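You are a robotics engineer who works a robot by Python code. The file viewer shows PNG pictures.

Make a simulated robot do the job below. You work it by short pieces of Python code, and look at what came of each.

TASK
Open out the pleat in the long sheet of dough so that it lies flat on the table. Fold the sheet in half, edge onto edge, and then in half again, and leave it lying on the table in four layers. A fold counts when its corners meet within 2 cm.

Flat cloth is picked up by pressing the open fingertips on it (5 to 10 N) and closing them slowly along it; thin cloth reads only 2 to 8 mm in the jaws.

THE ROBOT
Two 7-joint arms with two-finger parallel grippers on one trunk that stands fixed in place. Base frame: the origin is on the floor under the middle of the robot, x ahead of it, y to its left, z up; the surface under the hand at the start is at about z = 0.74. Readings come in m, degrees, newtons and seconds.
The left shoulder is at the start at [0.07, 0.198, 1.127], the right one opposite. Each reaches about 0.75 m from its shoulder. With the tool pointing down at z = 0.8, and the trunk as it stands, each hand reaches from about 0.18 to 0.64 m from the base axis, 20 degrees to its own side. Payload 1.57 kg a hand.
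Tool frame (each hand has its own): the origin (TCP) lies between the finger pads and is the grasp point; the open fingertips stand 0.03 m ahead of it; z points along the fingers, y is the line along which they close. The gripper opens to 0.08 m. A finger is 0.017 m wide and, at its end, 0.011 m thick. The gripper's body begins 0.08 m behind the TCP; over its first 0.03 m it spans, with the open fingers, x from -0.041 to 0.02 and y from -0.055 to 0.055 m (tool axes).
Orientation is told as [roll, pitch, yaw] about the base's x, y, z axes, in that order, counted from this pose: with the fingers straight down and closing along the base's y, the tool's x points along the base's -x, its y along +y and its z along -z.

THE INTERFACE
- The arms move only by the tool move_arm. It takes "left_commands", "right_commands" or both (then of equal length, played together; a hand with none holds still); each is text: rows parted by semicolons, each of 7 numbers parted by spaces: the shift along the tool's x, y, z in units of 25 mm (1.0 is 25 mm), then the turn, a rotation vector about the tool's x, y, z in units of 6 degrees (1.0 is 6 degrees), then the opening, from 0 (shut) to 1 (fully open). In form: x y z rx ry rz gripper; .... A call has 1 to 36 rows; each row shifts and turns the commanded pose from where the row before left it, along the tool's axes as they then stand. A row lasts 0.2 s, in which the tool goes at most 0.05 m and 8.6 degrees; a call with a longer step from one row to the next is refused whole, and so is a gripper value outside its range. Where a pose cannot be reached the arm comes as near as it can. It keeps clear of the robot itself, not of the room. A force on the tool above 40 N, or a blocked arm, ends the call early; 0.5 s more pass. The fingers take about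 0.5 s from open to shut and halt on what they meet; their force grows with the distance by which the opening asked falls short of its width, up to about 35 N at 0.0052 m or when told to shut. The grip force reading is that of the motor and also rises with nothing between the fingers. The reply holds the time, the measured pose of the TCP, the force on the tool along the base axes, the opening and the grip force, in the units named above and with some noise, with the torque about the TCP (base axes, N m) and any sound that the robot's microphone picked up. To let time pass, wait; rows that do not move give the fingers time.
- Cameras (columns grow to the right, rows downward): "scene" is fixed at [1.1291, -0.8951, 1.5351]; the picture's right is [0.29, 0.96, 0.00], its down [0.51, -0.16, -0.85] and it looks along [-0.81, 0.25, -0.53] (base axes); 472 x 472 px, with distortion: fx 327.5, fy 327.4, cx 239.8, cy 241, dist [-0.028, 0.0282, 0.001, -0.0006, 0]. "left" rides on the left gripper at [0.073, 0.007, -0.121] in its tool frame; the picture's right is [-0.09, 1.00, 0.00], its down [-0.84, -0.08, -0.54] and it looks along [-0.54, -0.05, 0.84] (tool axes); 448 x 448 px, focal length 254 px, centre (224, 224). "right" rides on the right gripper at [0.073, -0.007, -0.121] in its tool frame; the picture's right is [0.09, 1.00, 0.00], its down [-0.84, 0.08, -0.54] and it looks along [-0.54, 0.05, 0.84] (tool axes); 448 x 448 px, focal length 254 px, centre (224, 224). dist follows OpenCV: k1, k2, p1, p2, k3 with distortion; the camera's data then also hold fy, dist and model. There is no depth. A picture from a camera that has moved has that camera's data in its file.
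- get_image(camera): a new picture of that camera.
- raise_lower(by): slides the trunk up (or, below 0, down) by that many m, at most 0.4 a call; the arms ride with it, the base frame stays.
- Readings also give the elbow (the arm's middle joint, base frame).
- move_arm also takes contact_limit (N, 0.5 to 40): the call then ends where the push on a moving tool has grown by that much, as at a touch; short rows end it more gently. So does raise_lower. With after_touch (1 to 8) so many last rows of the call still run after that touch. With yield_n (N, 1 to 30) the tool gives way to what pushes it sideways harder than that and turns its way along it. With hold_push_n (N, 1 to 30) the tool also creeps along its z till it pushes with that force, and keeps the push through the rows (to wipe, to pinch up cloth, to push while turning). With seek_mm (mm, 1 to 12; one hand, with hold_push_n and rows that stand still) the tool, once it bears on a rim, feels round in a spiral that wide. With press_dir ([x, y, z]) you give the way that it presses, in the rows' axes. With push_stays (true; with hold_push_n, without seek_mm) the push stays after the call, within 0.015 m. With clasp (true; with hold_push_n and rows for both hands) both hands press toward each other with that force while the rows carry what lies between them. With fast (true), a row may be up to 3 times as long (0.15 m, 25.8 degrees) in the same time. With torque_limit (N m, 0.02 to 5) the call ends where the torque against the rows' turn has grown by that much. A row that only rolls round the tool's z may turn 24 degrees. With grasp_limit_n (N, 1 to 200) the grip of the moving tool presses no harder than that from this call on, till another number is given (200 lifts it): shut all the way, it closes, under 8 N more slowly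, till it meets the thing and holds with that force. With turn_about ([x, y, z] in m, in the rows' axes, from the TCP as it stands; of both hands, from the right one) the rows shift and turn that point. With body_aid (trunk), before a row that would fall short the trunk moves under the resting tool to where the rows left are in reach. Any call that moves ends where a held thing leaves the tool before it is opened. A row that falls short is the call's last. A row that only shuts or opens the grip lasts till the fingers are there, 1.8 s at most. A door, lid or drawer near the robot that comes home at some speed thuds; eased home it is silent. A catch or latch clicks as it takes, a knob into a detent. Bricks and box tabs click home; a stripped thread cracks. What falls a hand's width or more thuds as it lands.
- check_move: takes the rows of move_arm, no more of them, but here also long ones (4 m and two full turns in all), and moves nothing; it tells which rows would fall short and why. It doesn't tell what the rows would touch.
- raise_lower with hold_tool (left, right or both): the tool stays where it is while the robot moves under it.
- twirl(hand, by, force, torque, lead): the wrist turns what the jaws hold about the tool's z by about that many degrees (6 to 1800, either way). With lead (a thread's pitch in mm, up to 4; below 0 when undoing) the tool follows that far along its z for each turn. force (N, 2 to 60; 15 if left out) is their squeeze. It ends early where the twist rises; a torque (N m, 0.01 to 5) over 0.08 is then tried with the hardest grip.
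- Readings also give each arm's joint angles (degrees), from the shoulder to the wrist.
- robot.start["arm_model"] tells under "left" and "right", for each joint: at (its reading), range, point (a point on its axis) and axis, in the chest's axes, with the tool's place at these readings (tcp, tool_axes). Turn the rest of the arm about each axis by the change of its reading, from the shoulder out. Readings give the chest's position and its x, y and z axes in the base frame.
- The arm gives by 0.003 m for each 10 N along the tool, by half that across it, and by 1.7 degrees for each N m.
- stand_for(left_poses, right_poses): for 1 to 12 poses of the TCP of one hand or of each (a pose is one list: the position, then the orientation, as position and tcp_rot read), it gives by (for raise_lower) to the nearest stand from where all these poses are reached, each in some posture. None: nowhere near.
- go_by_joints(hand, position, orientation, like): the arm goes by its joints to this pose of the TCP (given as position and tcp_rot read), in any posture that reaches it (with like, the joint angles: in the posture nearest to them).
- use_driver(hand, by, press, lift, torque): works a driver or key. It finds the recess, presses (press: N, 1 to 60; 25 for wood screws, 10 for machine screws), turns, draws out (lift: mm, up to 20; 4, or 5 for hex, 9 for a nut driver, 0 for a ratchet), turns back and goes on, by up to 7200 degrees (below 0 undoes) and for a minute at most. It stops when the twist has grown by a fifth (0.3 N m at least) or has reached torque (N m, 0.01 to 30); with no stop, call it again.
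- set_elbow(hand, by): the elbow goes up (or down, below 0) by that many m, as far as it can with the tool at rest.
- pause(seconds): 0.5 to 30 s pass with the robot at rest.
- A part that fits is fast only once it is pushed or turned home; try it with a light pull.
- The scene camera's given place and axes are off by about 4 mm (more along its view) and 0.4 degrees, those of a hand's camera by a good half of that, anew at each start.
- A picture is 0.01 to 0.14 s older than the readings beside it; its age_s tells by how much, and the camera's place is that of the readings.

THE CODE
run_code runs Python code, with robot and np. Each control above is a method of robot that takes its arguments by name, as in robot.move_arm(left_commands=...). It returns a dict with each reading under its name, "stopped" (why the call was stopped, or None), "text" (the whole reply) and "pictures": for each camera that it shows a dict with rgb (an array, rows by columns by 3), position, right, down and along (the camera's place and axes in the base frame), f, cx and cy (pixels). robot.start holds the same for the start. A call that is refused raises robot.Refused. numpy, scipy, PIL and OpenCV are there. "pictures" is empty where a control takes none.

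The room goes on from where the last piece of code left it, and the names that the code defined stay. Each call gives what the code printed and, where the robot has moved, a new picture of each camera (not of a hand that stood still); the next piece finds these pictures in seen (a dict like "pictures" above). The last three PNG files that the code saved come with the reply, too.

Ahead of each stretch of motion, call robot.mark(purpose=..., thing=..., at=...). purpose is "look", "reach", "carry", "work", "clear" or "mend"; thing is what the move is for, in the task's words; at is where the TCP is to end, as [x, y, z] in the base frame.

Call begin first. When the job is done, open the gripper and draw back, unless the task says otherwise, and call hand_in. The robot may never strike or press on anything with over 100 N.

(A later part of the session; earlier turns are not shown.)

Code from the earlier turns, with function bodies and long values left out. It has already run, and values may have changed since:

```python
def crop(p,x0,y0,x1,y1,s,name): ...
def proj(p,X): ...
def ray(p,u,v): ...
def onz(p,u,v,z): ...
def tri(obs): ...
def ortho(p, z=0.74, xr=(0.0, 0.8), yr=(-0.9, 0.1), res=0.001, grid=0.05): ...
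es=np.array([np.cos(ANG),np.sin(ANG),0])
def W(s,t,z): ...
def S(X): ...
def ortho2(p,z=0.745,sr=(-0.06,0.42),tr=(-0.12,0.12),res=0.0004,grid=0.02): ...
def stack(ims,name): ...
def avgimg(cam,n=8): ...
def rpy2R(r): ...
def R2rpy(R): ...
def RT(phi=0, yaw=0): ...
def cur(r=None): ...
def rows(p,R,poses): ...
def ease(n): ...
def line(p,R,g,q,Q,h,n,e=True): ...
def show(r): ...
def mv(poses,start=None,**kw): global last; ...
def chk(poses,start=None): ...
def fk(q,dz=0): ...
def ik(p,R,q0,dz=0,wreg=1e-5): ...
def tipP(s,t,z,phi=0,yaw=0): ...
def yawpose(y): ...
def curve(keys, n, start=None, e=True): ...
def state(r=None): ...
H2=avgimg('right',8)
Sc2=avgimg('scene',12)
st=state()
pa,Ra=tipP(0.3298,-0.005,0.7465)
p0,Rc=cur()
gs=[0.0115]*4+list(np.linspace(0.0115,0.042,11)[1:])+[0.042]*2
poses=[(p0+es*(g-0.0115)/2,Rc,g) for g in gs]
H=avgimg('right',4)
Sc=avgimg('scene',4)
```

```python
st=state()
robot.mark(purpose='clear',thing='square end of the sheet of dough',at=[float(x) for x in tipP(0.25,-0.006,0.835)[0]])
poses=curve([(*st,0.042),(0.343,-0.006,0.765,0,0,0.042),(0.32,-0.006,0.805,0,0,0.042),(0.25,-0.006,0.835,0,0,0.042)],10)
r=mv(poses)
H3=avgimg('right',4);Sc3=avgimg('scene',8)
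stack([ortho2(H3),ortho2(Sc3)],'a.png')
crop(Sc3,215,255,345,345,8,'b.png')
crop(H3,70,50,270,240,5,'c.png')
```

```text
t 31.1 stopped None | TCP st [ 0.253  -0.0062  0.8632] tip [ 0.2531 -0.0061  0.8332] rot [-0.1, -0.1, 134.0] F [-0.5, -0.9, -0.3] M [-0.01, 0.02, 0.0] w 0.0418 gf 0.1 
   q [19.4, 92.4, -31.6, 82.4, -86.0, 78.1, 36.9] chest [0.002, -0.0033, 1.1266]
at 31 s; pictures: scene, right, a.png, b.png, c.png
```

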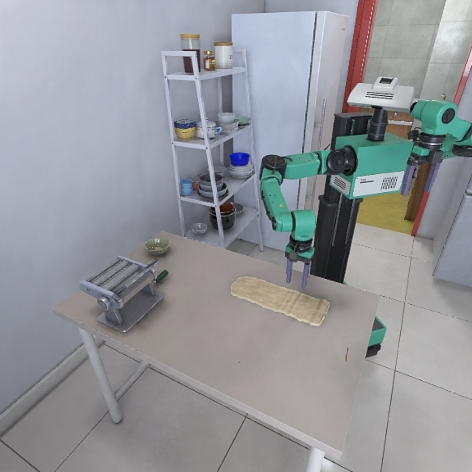

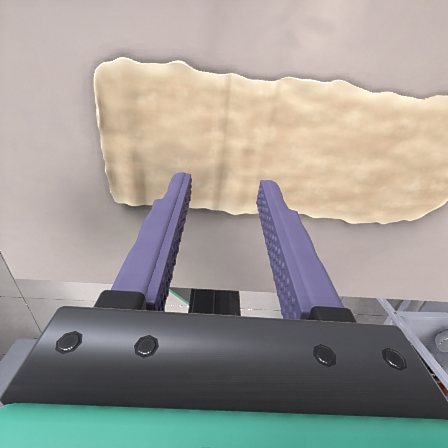

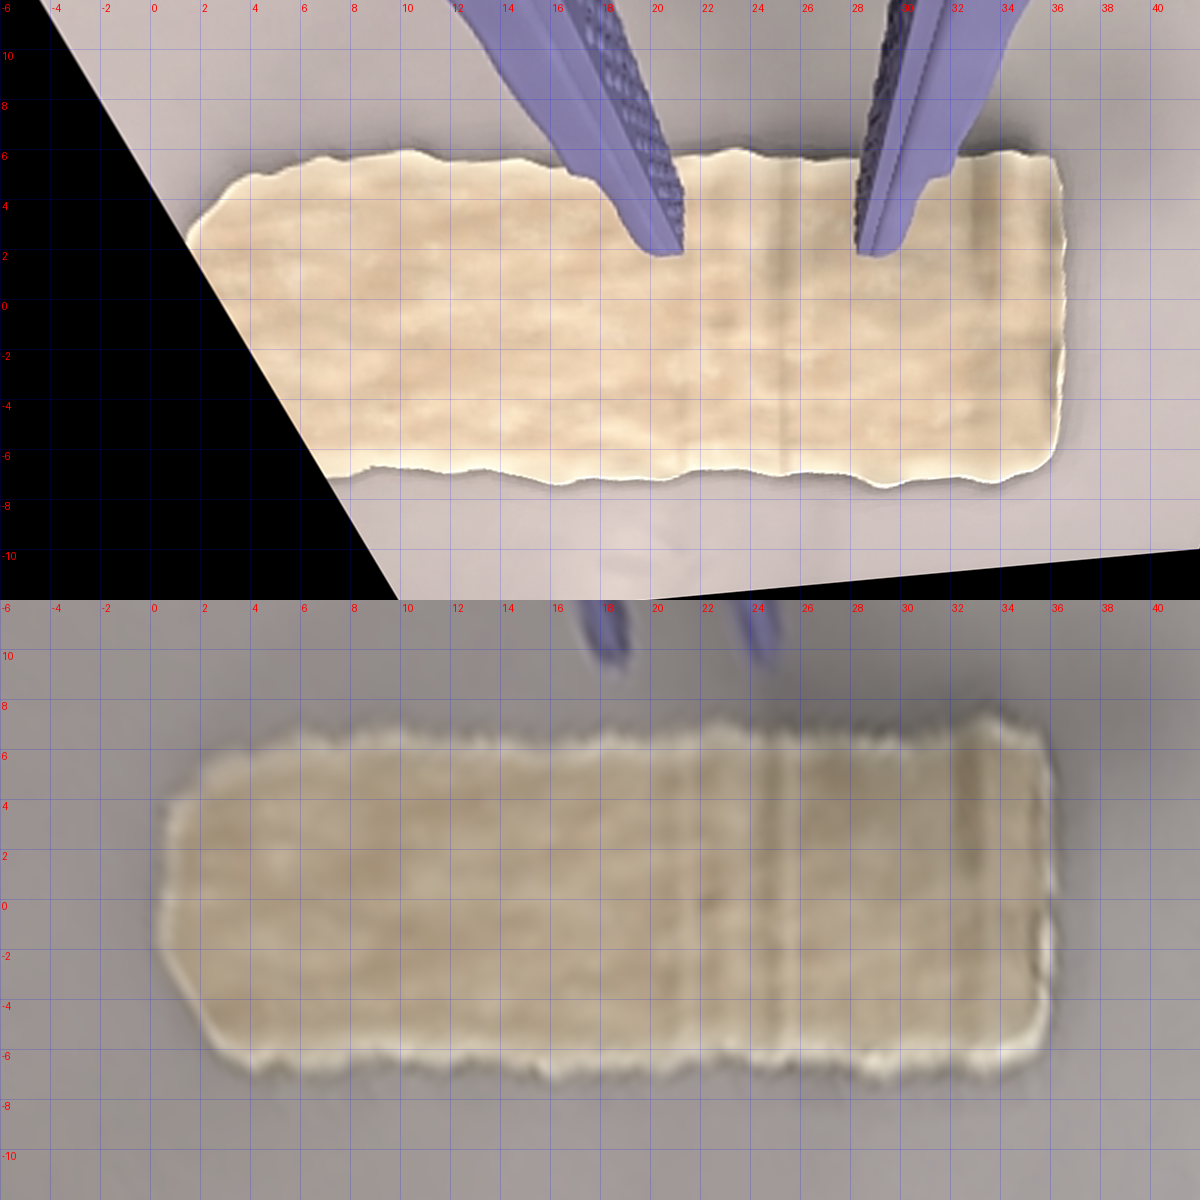

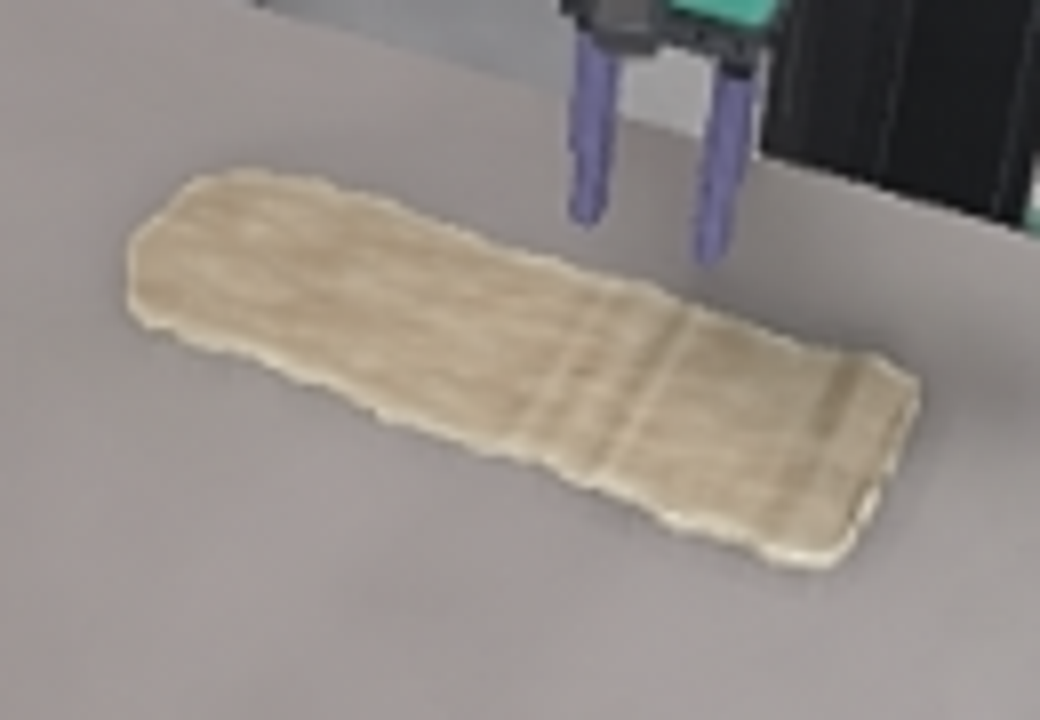

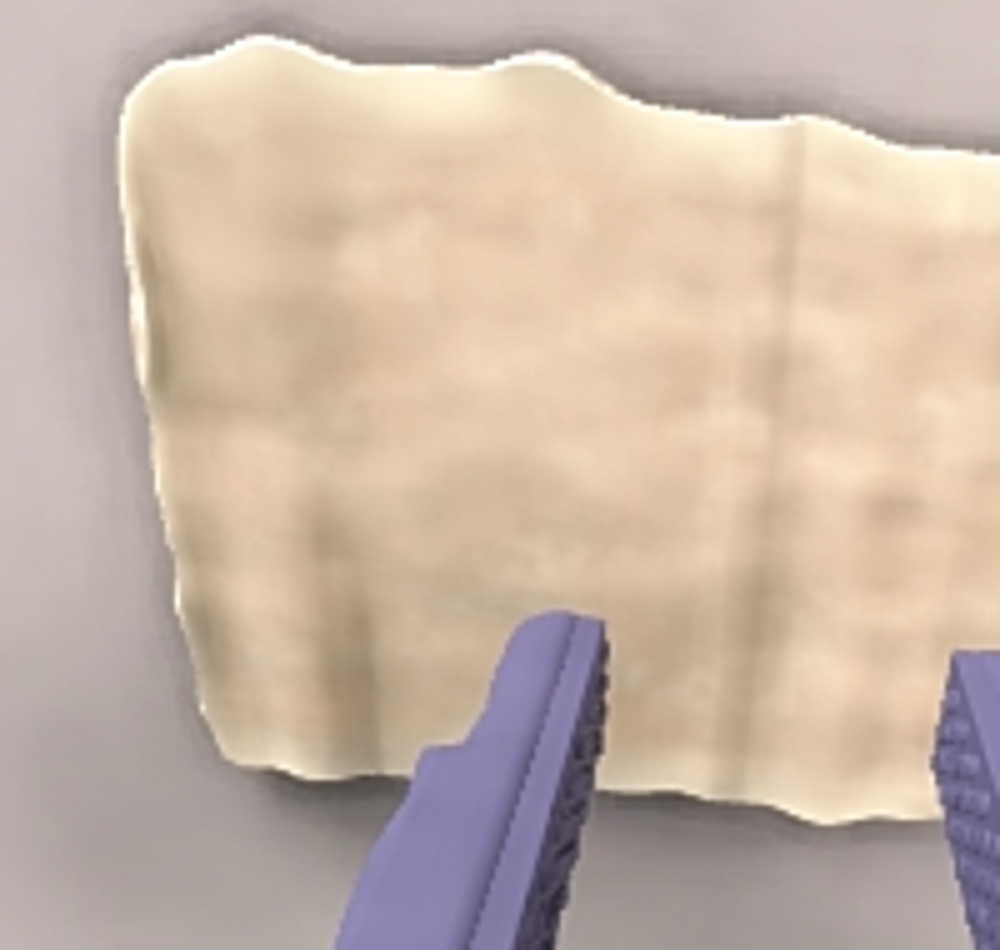

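```python
st=state()
robot.mark(purpose='mend',thing='small wave at the end of the sheet of dough',at=[float(x) for x in tipP(0.338,0.038,0.745)[0]])
poses=curve([(*st,0.042),(0.315,0.026,0.80,0,0,0.015),(0.338,0.038,0.77,0,0,0.003),(0.338,0.038,0.755,0,0,0.003)],10)
r=mv(poses)
p0,Rc=cur()
r=mv(line(p0,Rc,0.003,tipP(0.338,0.038,0.739)[0],tipP(0,0,0)[1],0.003,8,False),contact_limit=4)
H=avgimg('right',3)
crop(H,120,20,400,300,3,'a.png')
```

```text
t 33.6 stopped None | TCP st [0.3366 0.0389 0.7836] tip [0.3367 0.039  0.7536] rot [-0.2, -0.1, 134.0] F [0.2, -0.1, 0.6] M [0.02, -0.01, -0.03] w 0.0036 gf 0.0 
   q [23.3, 72.3, -33.5, 86.0, -105.8, 79.9, 51.9] chest [0.0024, -0.0031, 1.1266]
t 35.7 stopped stopped in row 8 (right hand): the force on the tool changed by as much as was asked; the commanded pose now lies on the row's line, as far along as the tool got | TCP st [0.3379 0.0375 0.7753] tip [0.3378 0.0375 0.7453] rot [0.2, 0.0, 134.0] F [-0.2, 0.2, 1.9] M [-0.01, 0.05, 0.02] w 0.0016 gf 0.0 
   q [23.9, 70.5, -34.2, 84.3, -107.4, 79.7, 51.6] chest [0.0025, -0.0024, 1.1268]
at 36 s; pictures: scene, right, a.png
```

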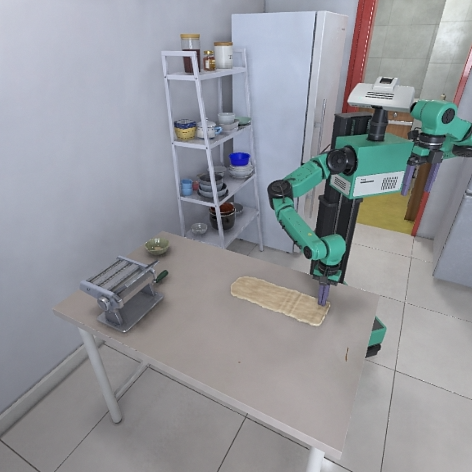

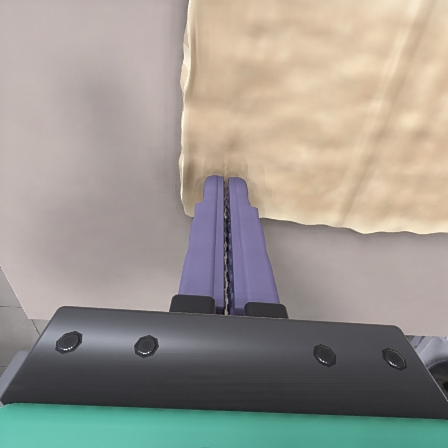

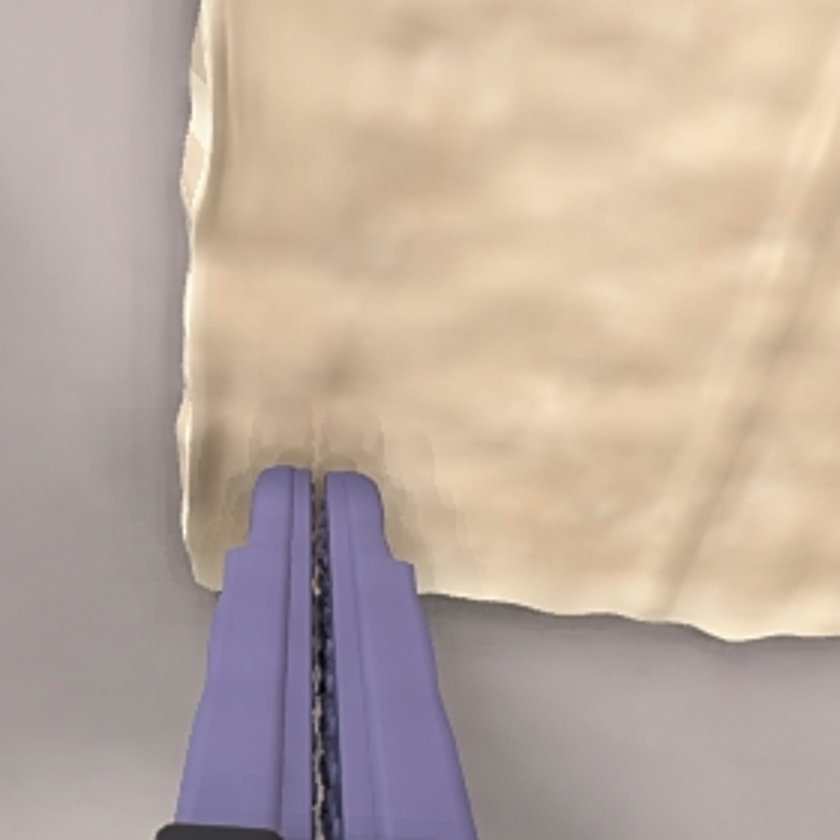

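```python
st=state()
robot.mark(purpose='reach',thing='round end of the sheet of dough',at=[float(x) for x in tipP(0.024,-0.007,0.745)[0]])
poses=curve([(*st,0.003),(0.333,0.037,0.768,0,0,0.003),(0.29,0.03,0.80,0,0,0.01),(0.18,0.012,0.815,0,0,0.025),(0.07,-0.004,0.80,0,0,0.025),(0.024,-0.007,0.772,0,0,0.025)],18)
r=mv(poses)
H4=avgimg('right',4);Sc4=avgimg('scene',8)
stack([ortho2(H4),ortho2(Sc4)],'a.png')
crop(Sc4,215,255,345,345,8,'b.png')
```

```text
t 40.1 stopped None | TCP st [ 0.0223 -0.006   0.8002] tip [ 0.0224 -0.0061  0.7702] rot [-0.2, 0.2, 133.8] F [-0.2, 0.8, 0.4] M [-0.01, 0.01, -0.01] w 0.025 gf 0.0 
   q [26.6, 108.2, -84.1, 66.9, -42.8, 51.1, -11.6] chest [0.0029, -0.0031, 1.1265]
at 40 s; pictures: scene, right, a.png, b.png
```

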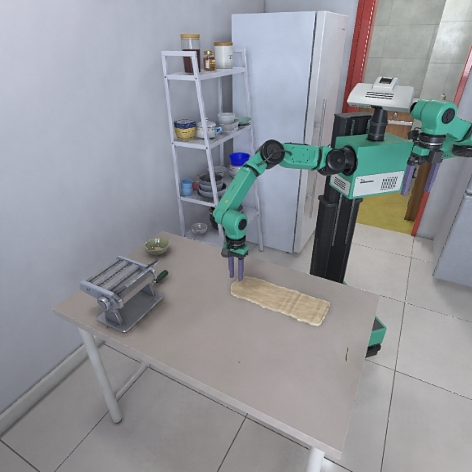

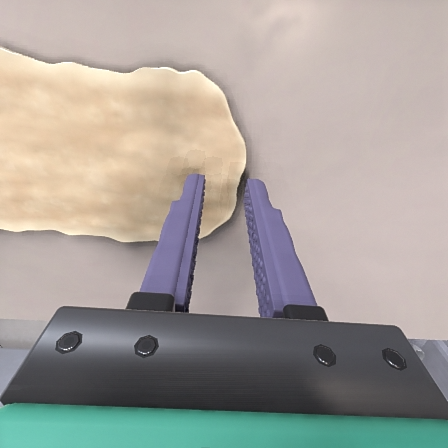

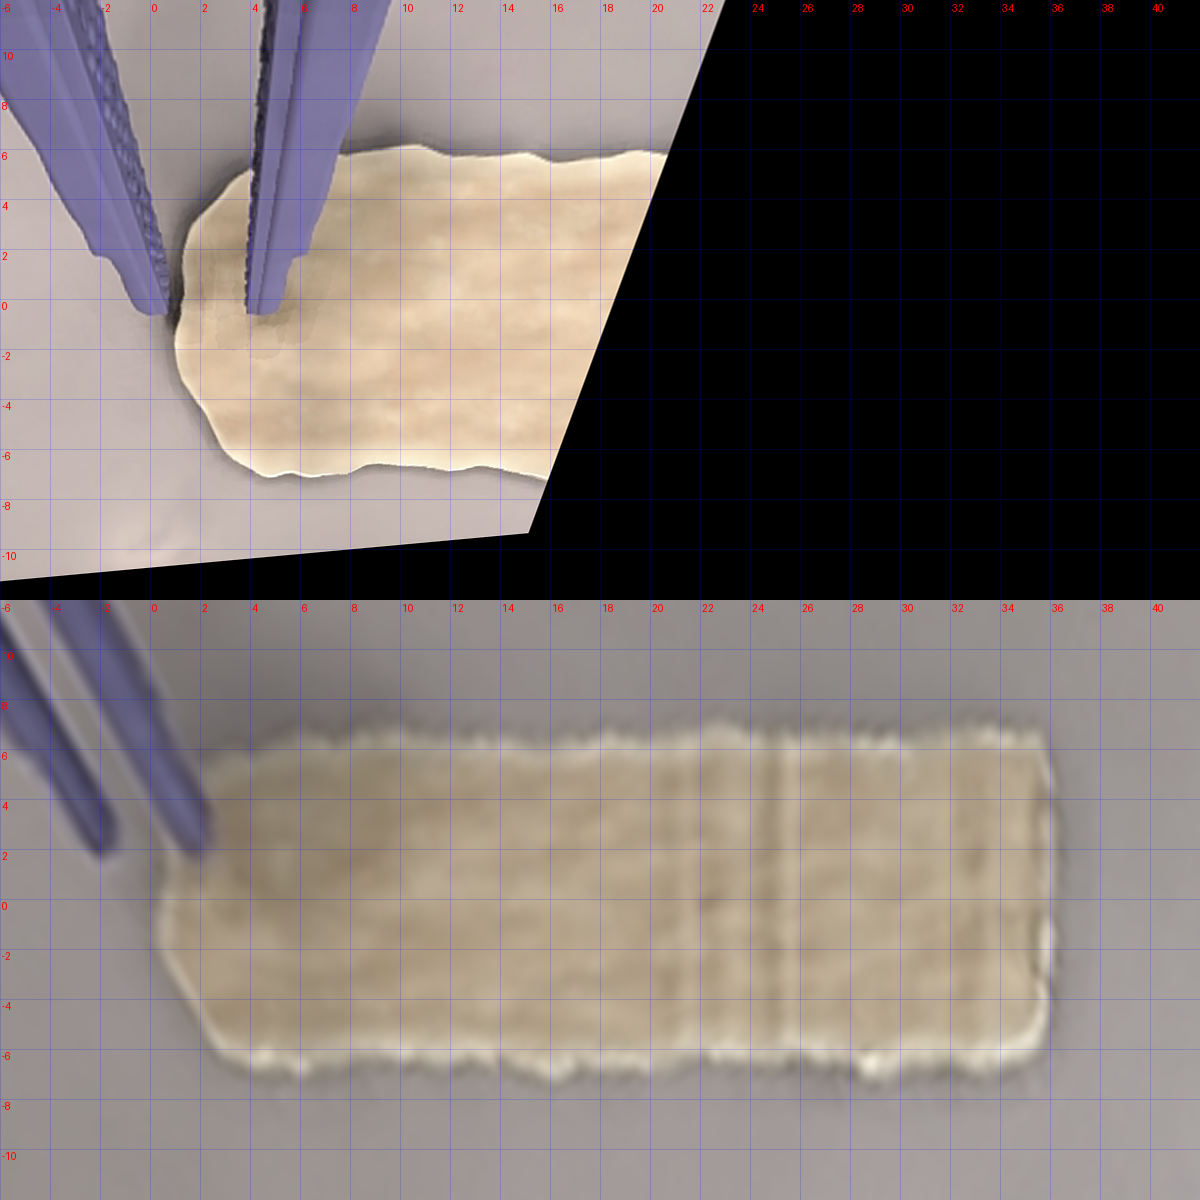

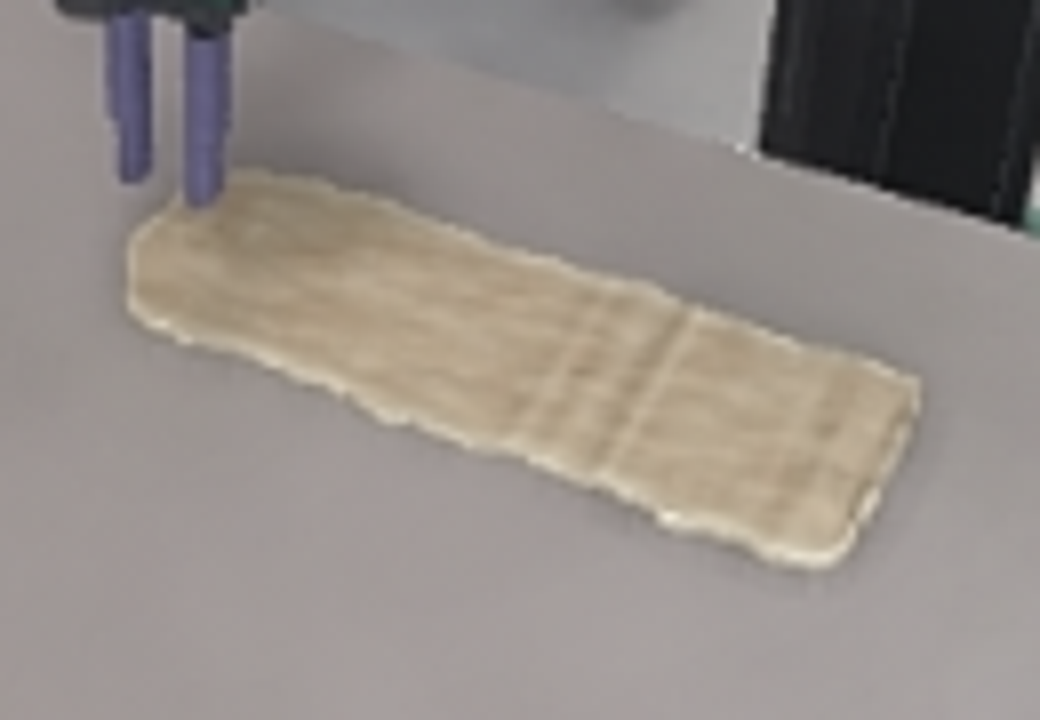

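```python
p0,Rc=cur()
pa,Ra=tipP(0.0272,-0.006,0.754)
pb,_=tipP(0.0272,-0.006,0.738)
poses=line(p0,Rc,0.025,pa,Ra,0.025,4,False)+line(pa,Ra,0.025,pb,Ra,0.025,8,False)
r=mv(poses,contact_limit=3)
H=avgimg('right',4)
crop(H,140,70,300,250,5,'a.png')
```

```text
t 42.9 stopped stopped in row 11 (right hand): the force on the tool changed by as much as was asked; the commanded pose now lies on the row's line, as far along as the tool got | TCP st [ 0.0297 -0.0061  0.7738] tip [ 0.0298 -0.0062  0.7438] rot [-0.1, 0.2, 133.8] F [-1.0, -1.0, 0.9] M [-0.01, -0.01, -0.01] w 0.025 gf 0.0 
   q [25.8, 104.1, -84.9, 65.0, -42.5, 48.4, -11.2] chest [0.0027, -0.0028, 1.1265]
at 43 s; pictures: scene, right, a.png
```

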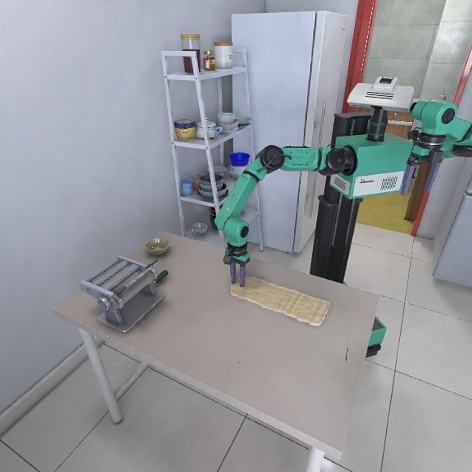

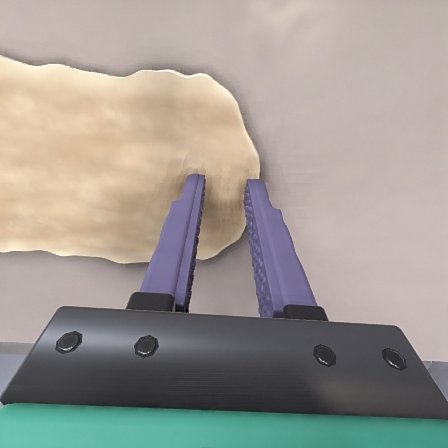

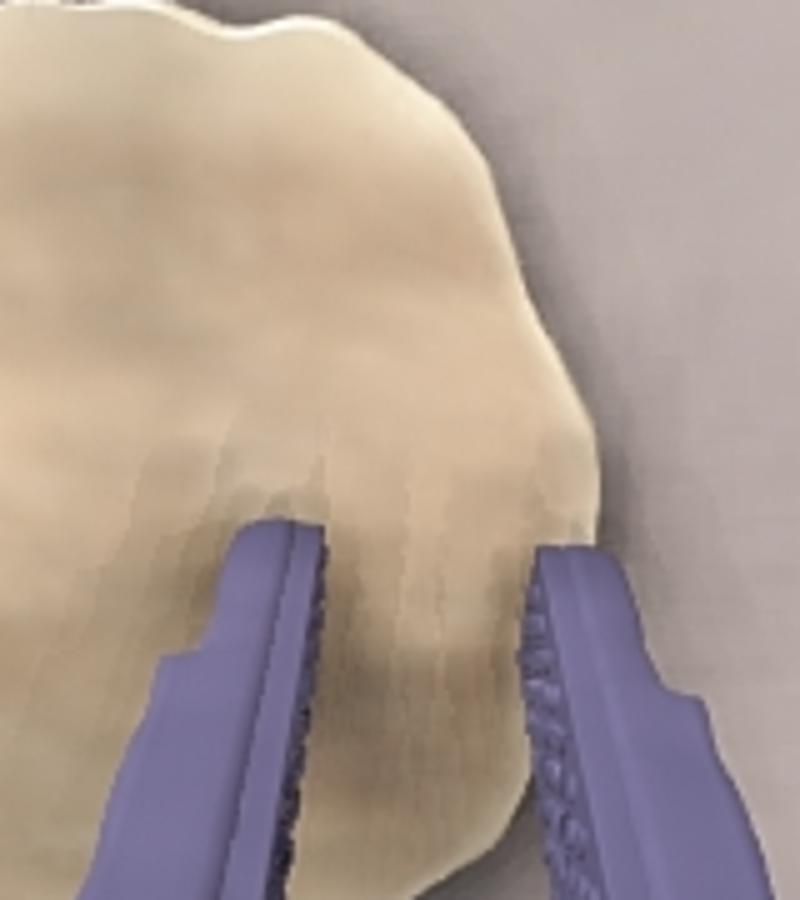

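```python
p0,Rc=cur()
gs=[0.025]*3+list(np.linspace(0.025,0,10)[1:])+[0]*3
poses=[(p0+es*(0.025-max(g,0.008))/2,Rc,g) for g in gs]
r=mv(poses,hold_push_n=7,grasp_limit_n=20)
H=avgimg('right',4);Sc=avgimg('scene',4)
crop(H,140,70,300,270,4,'a.png')
crop(Sc,215,255,345,345,8,'b.png')
```

```text
t 46.0 stopped None | TCP st [ 0.0382 -0.0081  0.7737] tip [ 0.0381 -0.0084  0.7437] rot [0.2, 0.5, 133.9] F [-1.3, -2.3, 7.0] M [-0.07, 0.04, 0.0] w 0.0045 gf 21.8 
   q [25.2, 103.9, -83.1, 65.9, -45.0, 48.1, -8.6] chest [0.0014, -0.0017, 1.1265]
at 46 s; pictures: scene, right, a.png, b.png
```

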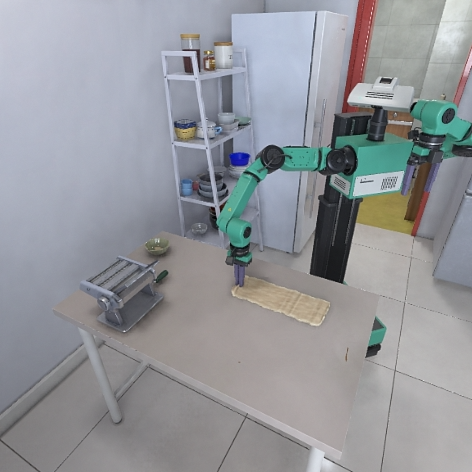

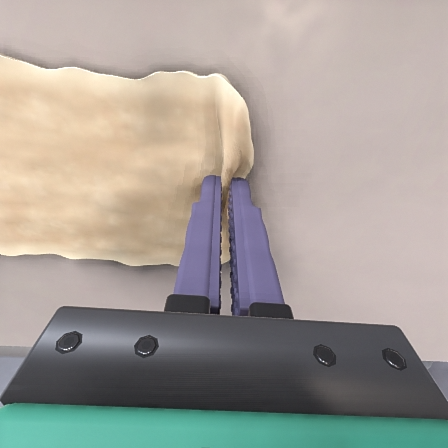

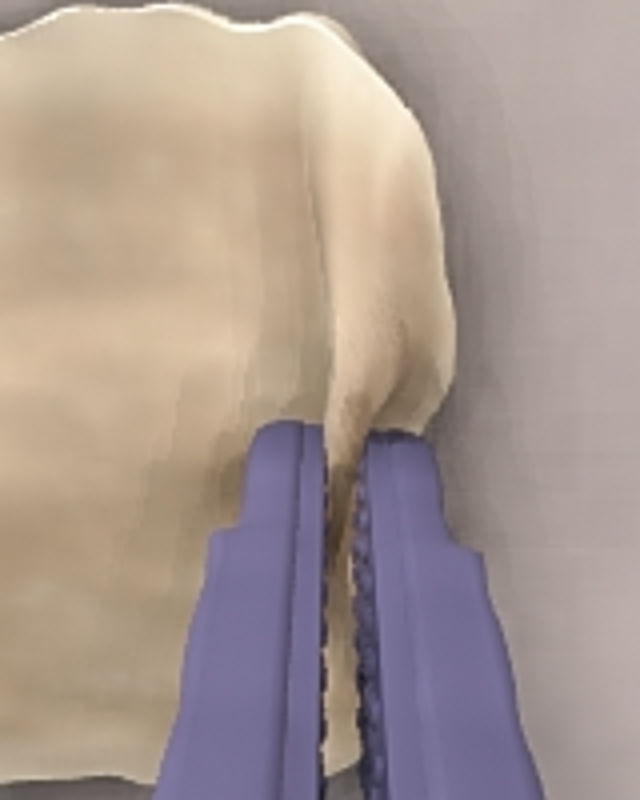

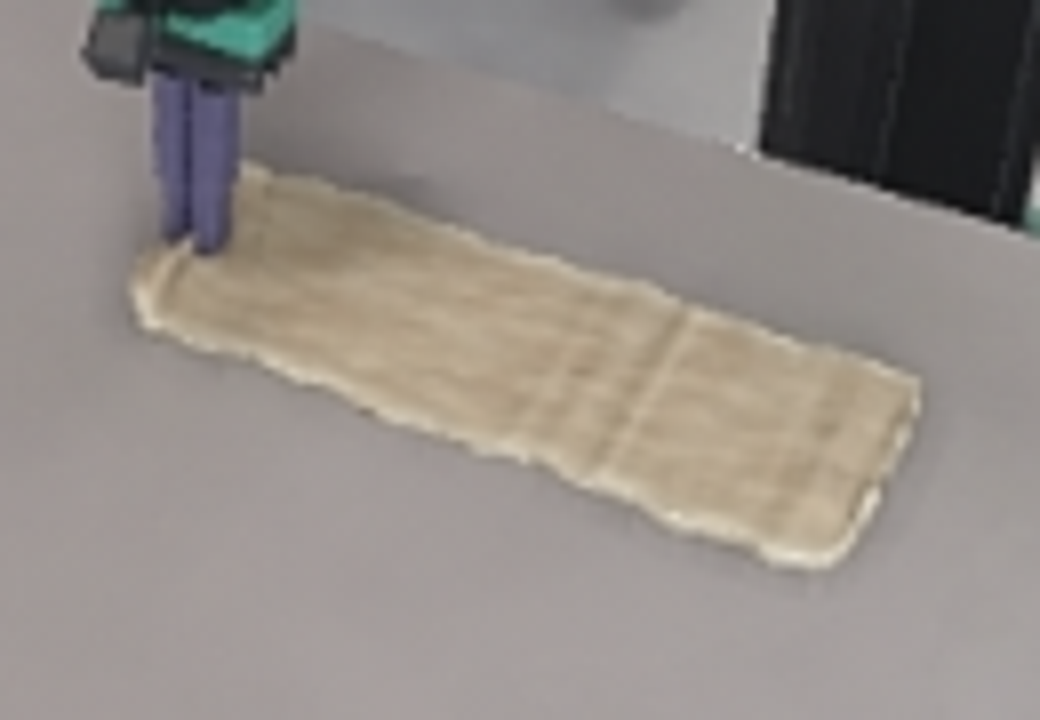

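```python
st=state()
Z=0.745
robot.mark(purpose='work',thing='sheet of dough, first fold',at=[float(x) for x in tipP(0.3415,-0.007,0.757,40)[0]])
keys=[(*st,0),(0.042,-0.007,Z+0.012,0,0,0),(0.055,-0.007,Z+0.03,1,0,0),(0.082,-0.007,Z+0.06,3,0,0)]
r=mv(curve(keys,9))
H=avgimg('right',3);Sc=avgimg('scene',4)
crop(H,100,30,340,270,4,'a.png')
crop(Sc,215,245,345,335,8,'b.png')
```

```text
t 48.2 stopped None | TCP st [ 0.0821 -0.0059  0.8317] tip [ 0.0807 -0.0057  0.8017] rot [2.8, -0.4, 134.2] F [-0.2, 0.2, -0.3] M [0.05, -0.06, -0.06] w 0.0044 gf 21.9 
   q [21.7, 111.5, -67.7, 76.6, -57.5, 56.3, 6.4] chest [0.0016, -0.0016, 1.1272]
at 48 s; pictures: scene, right, a.png, b.png
```

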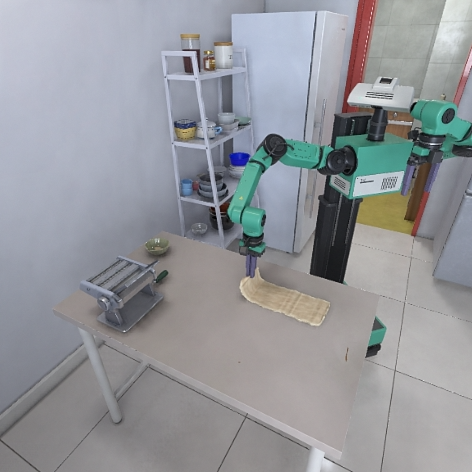

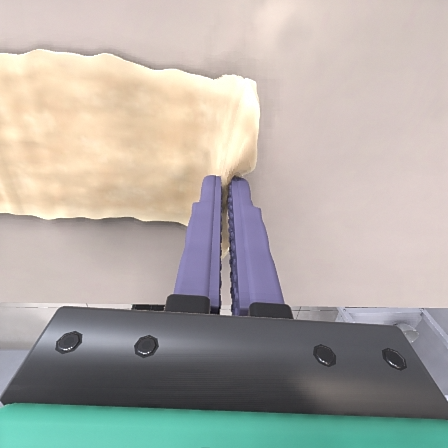

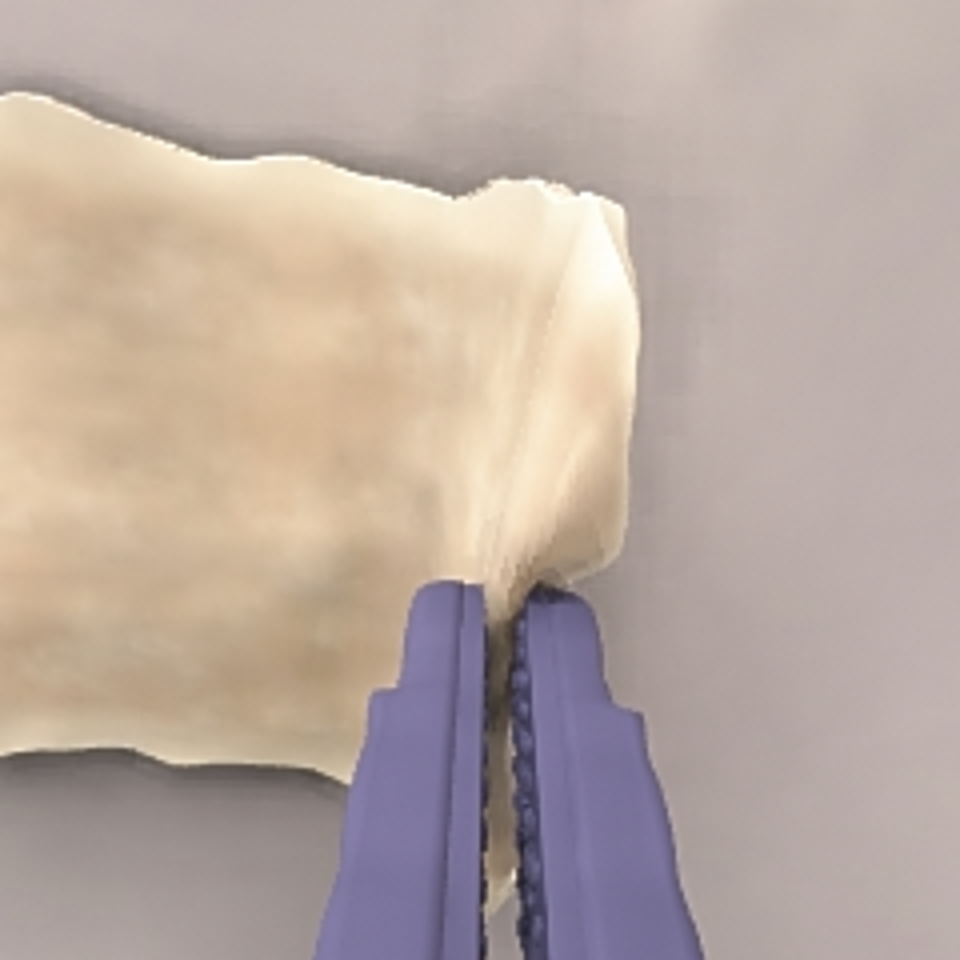

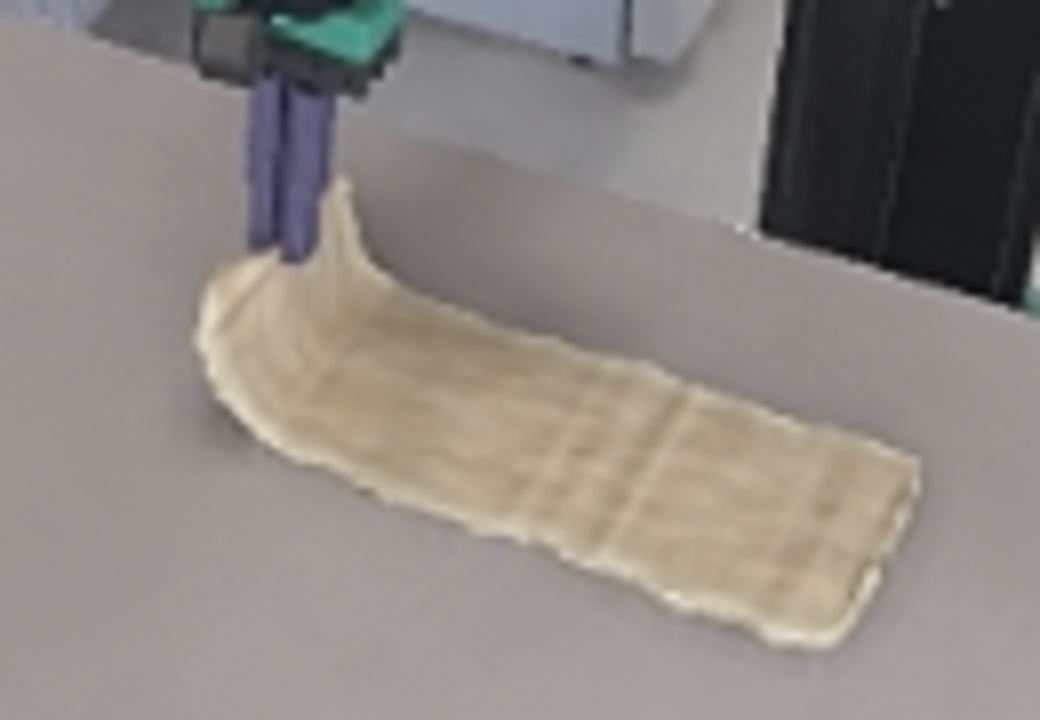

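```python
st=state()
keys=[(*st,0),(0.135,-0.007,Z+0.110,9,0,0),(0.19,-0.007,Z+0.133,16,0,0),(0.24,-0.007,Z+0.113,24,0,0),(0.288,-0.007,Z+0.068,32,0,0),(0.322,-0.007,Z+0.033,38,0,0)]
poses=curve(keys,28)
c=chk(poses+[(*tipP(0.345,-0.007,0.757,40),0)])
if 'every row' in c['text']:
    r=mv(poses)
    H=avgimg('right',3);Sc=avgimg('scene',6)
    stack([ortho2(H),ortho2(Sc)],'a.png')
    crop(Sc,235,255,365,345,8,'b.png')
```

```text
every row is in reach
t 56.0 stopped None | TCP st [ 0.3429 -0.0086  0.8014] tip [ 0.3246 -0.0085  0.7776] rot [37.5, -0.1, 133.8] F [0.5, -0.9, -0.7] M [0.03, -0.07, 0.03] w 0.0044 gf 21.6 
   q [82.7, 40.8, -111.2, 43.5, -99.3, 96.9, 50.3] chest [0.0031, -0.0014, 1.1273]
at 56 s; pictures: scene, right, a.png, b.png
```

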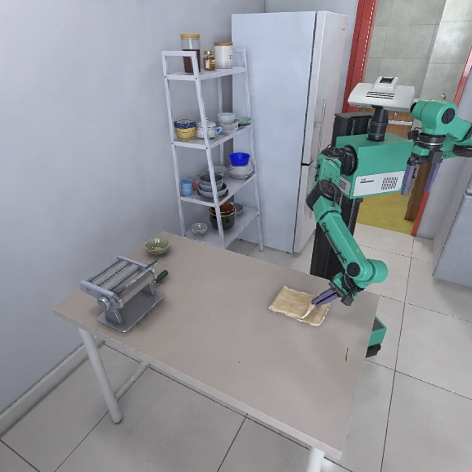

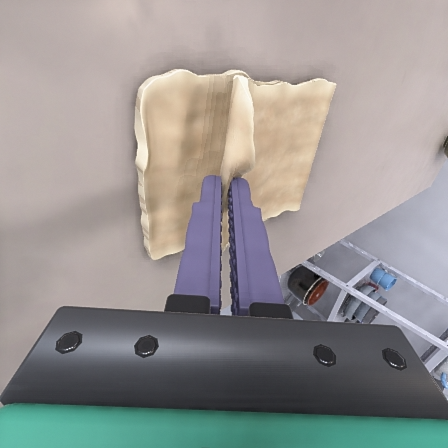

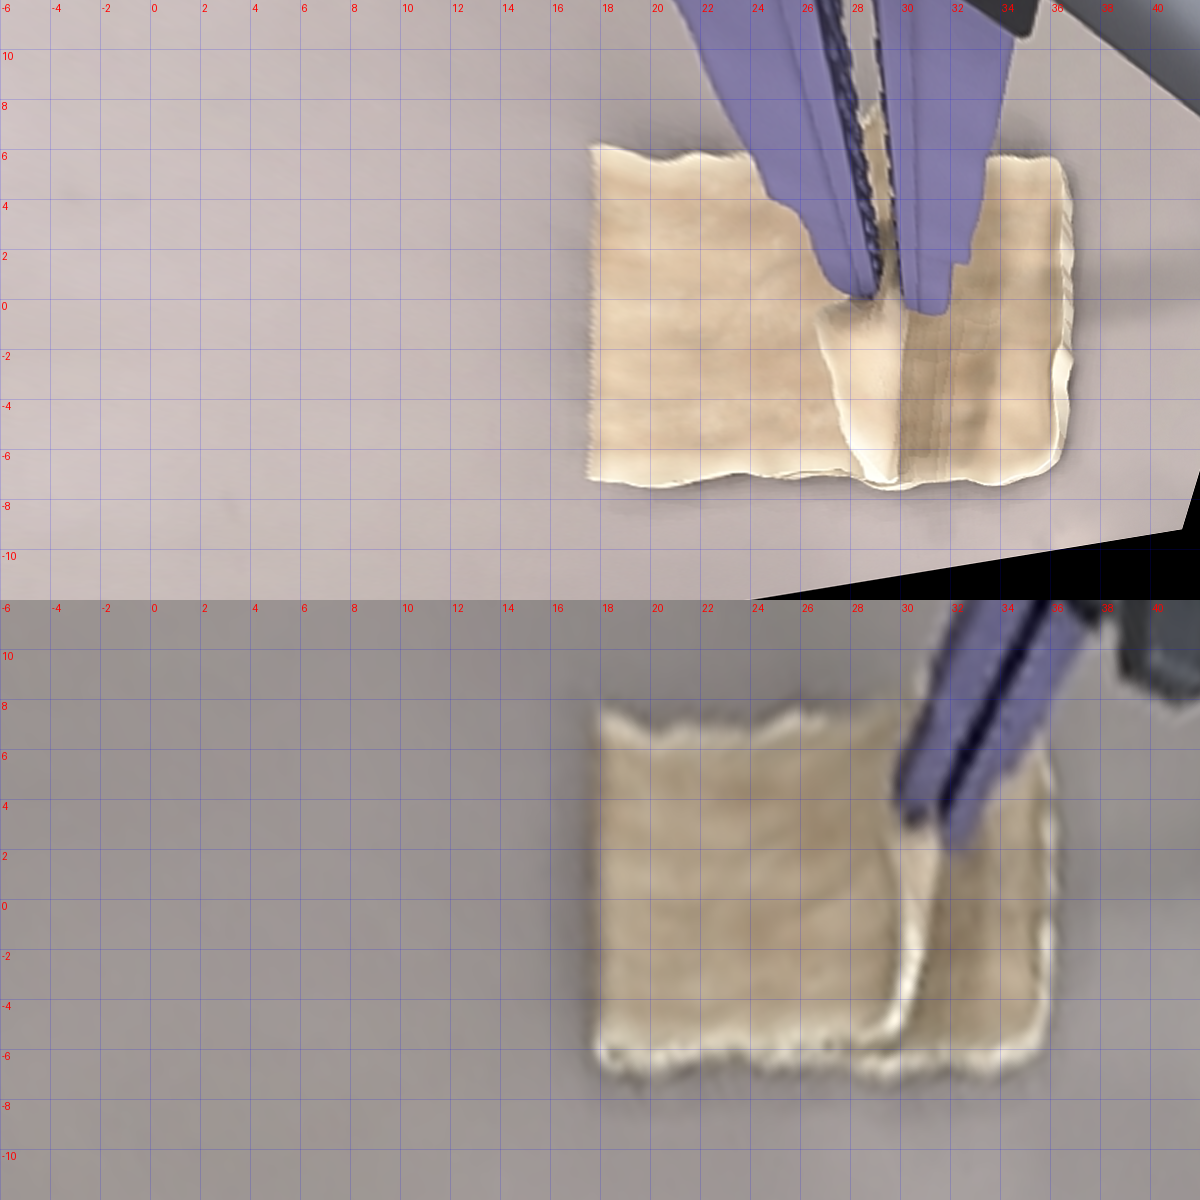

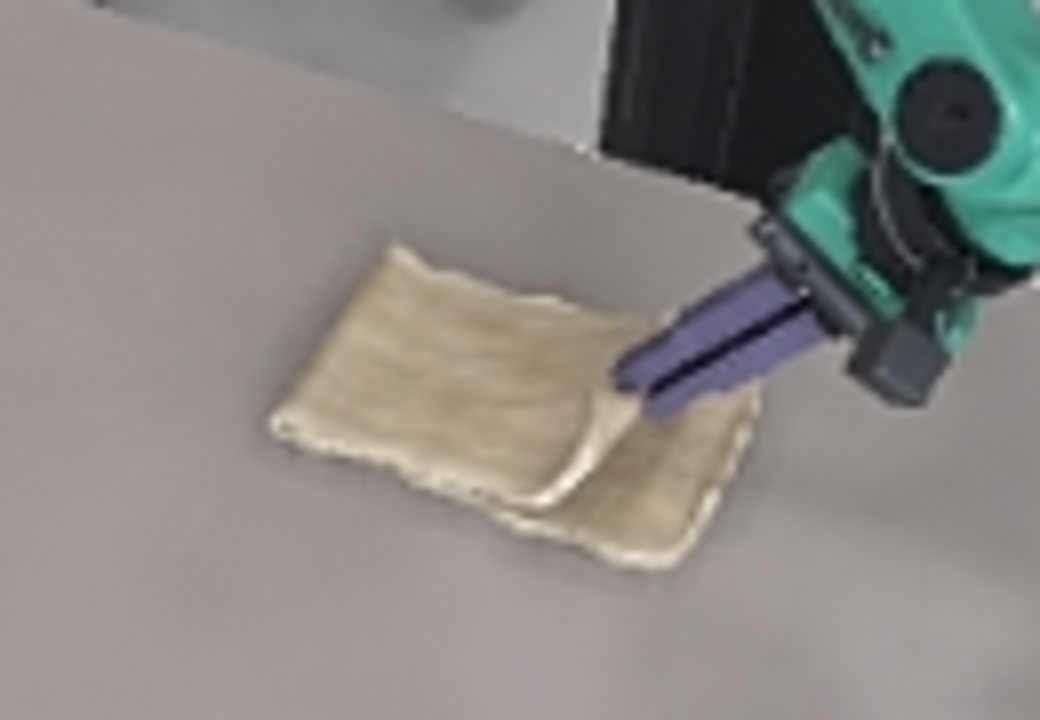

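```python
st=state()
keys=[(*st,0),(0.335,-0.0075,0.766,39,0,0),(0.3425,-0.0075,0.7565,40,0,0)]
r=mv(curve(keys,6))
H=avgimg('right',4);Sc=avgimg('scene',6)
stack([ortho2(H,z=0.748,sr=(0.14,0.42),tr=(-0.09,0.09),res=0.0003),ortho2(Sc,z=0.748,sr=(0.14,0.42),tr=(-0.09,0.09),res=0.0003)],'a.png')
crop(Sc,255,270,355,340,10,'b.png')
crop(H,120,40,360,280,4,'c.png')
```

```text
t 58.0 stopped None | TCP st [ 0.3606 -0.0066  0.7799] tip [ 0.3412 -0.0068  0.757 ] rot [40.2, 0.2, 134.2] F [-1.0, -0.8, -0.1] M [0.07, -0.06, 0.0] w 0.0044 gf 21.7 
   q [77.5, 30.5, -111.1, 29.0, -99.4, 96.1, 47.0] chest [0.003, -0.0013, 1.1273]
at 58 s; pictures: scene, right, a.png, b.png, c.png
```

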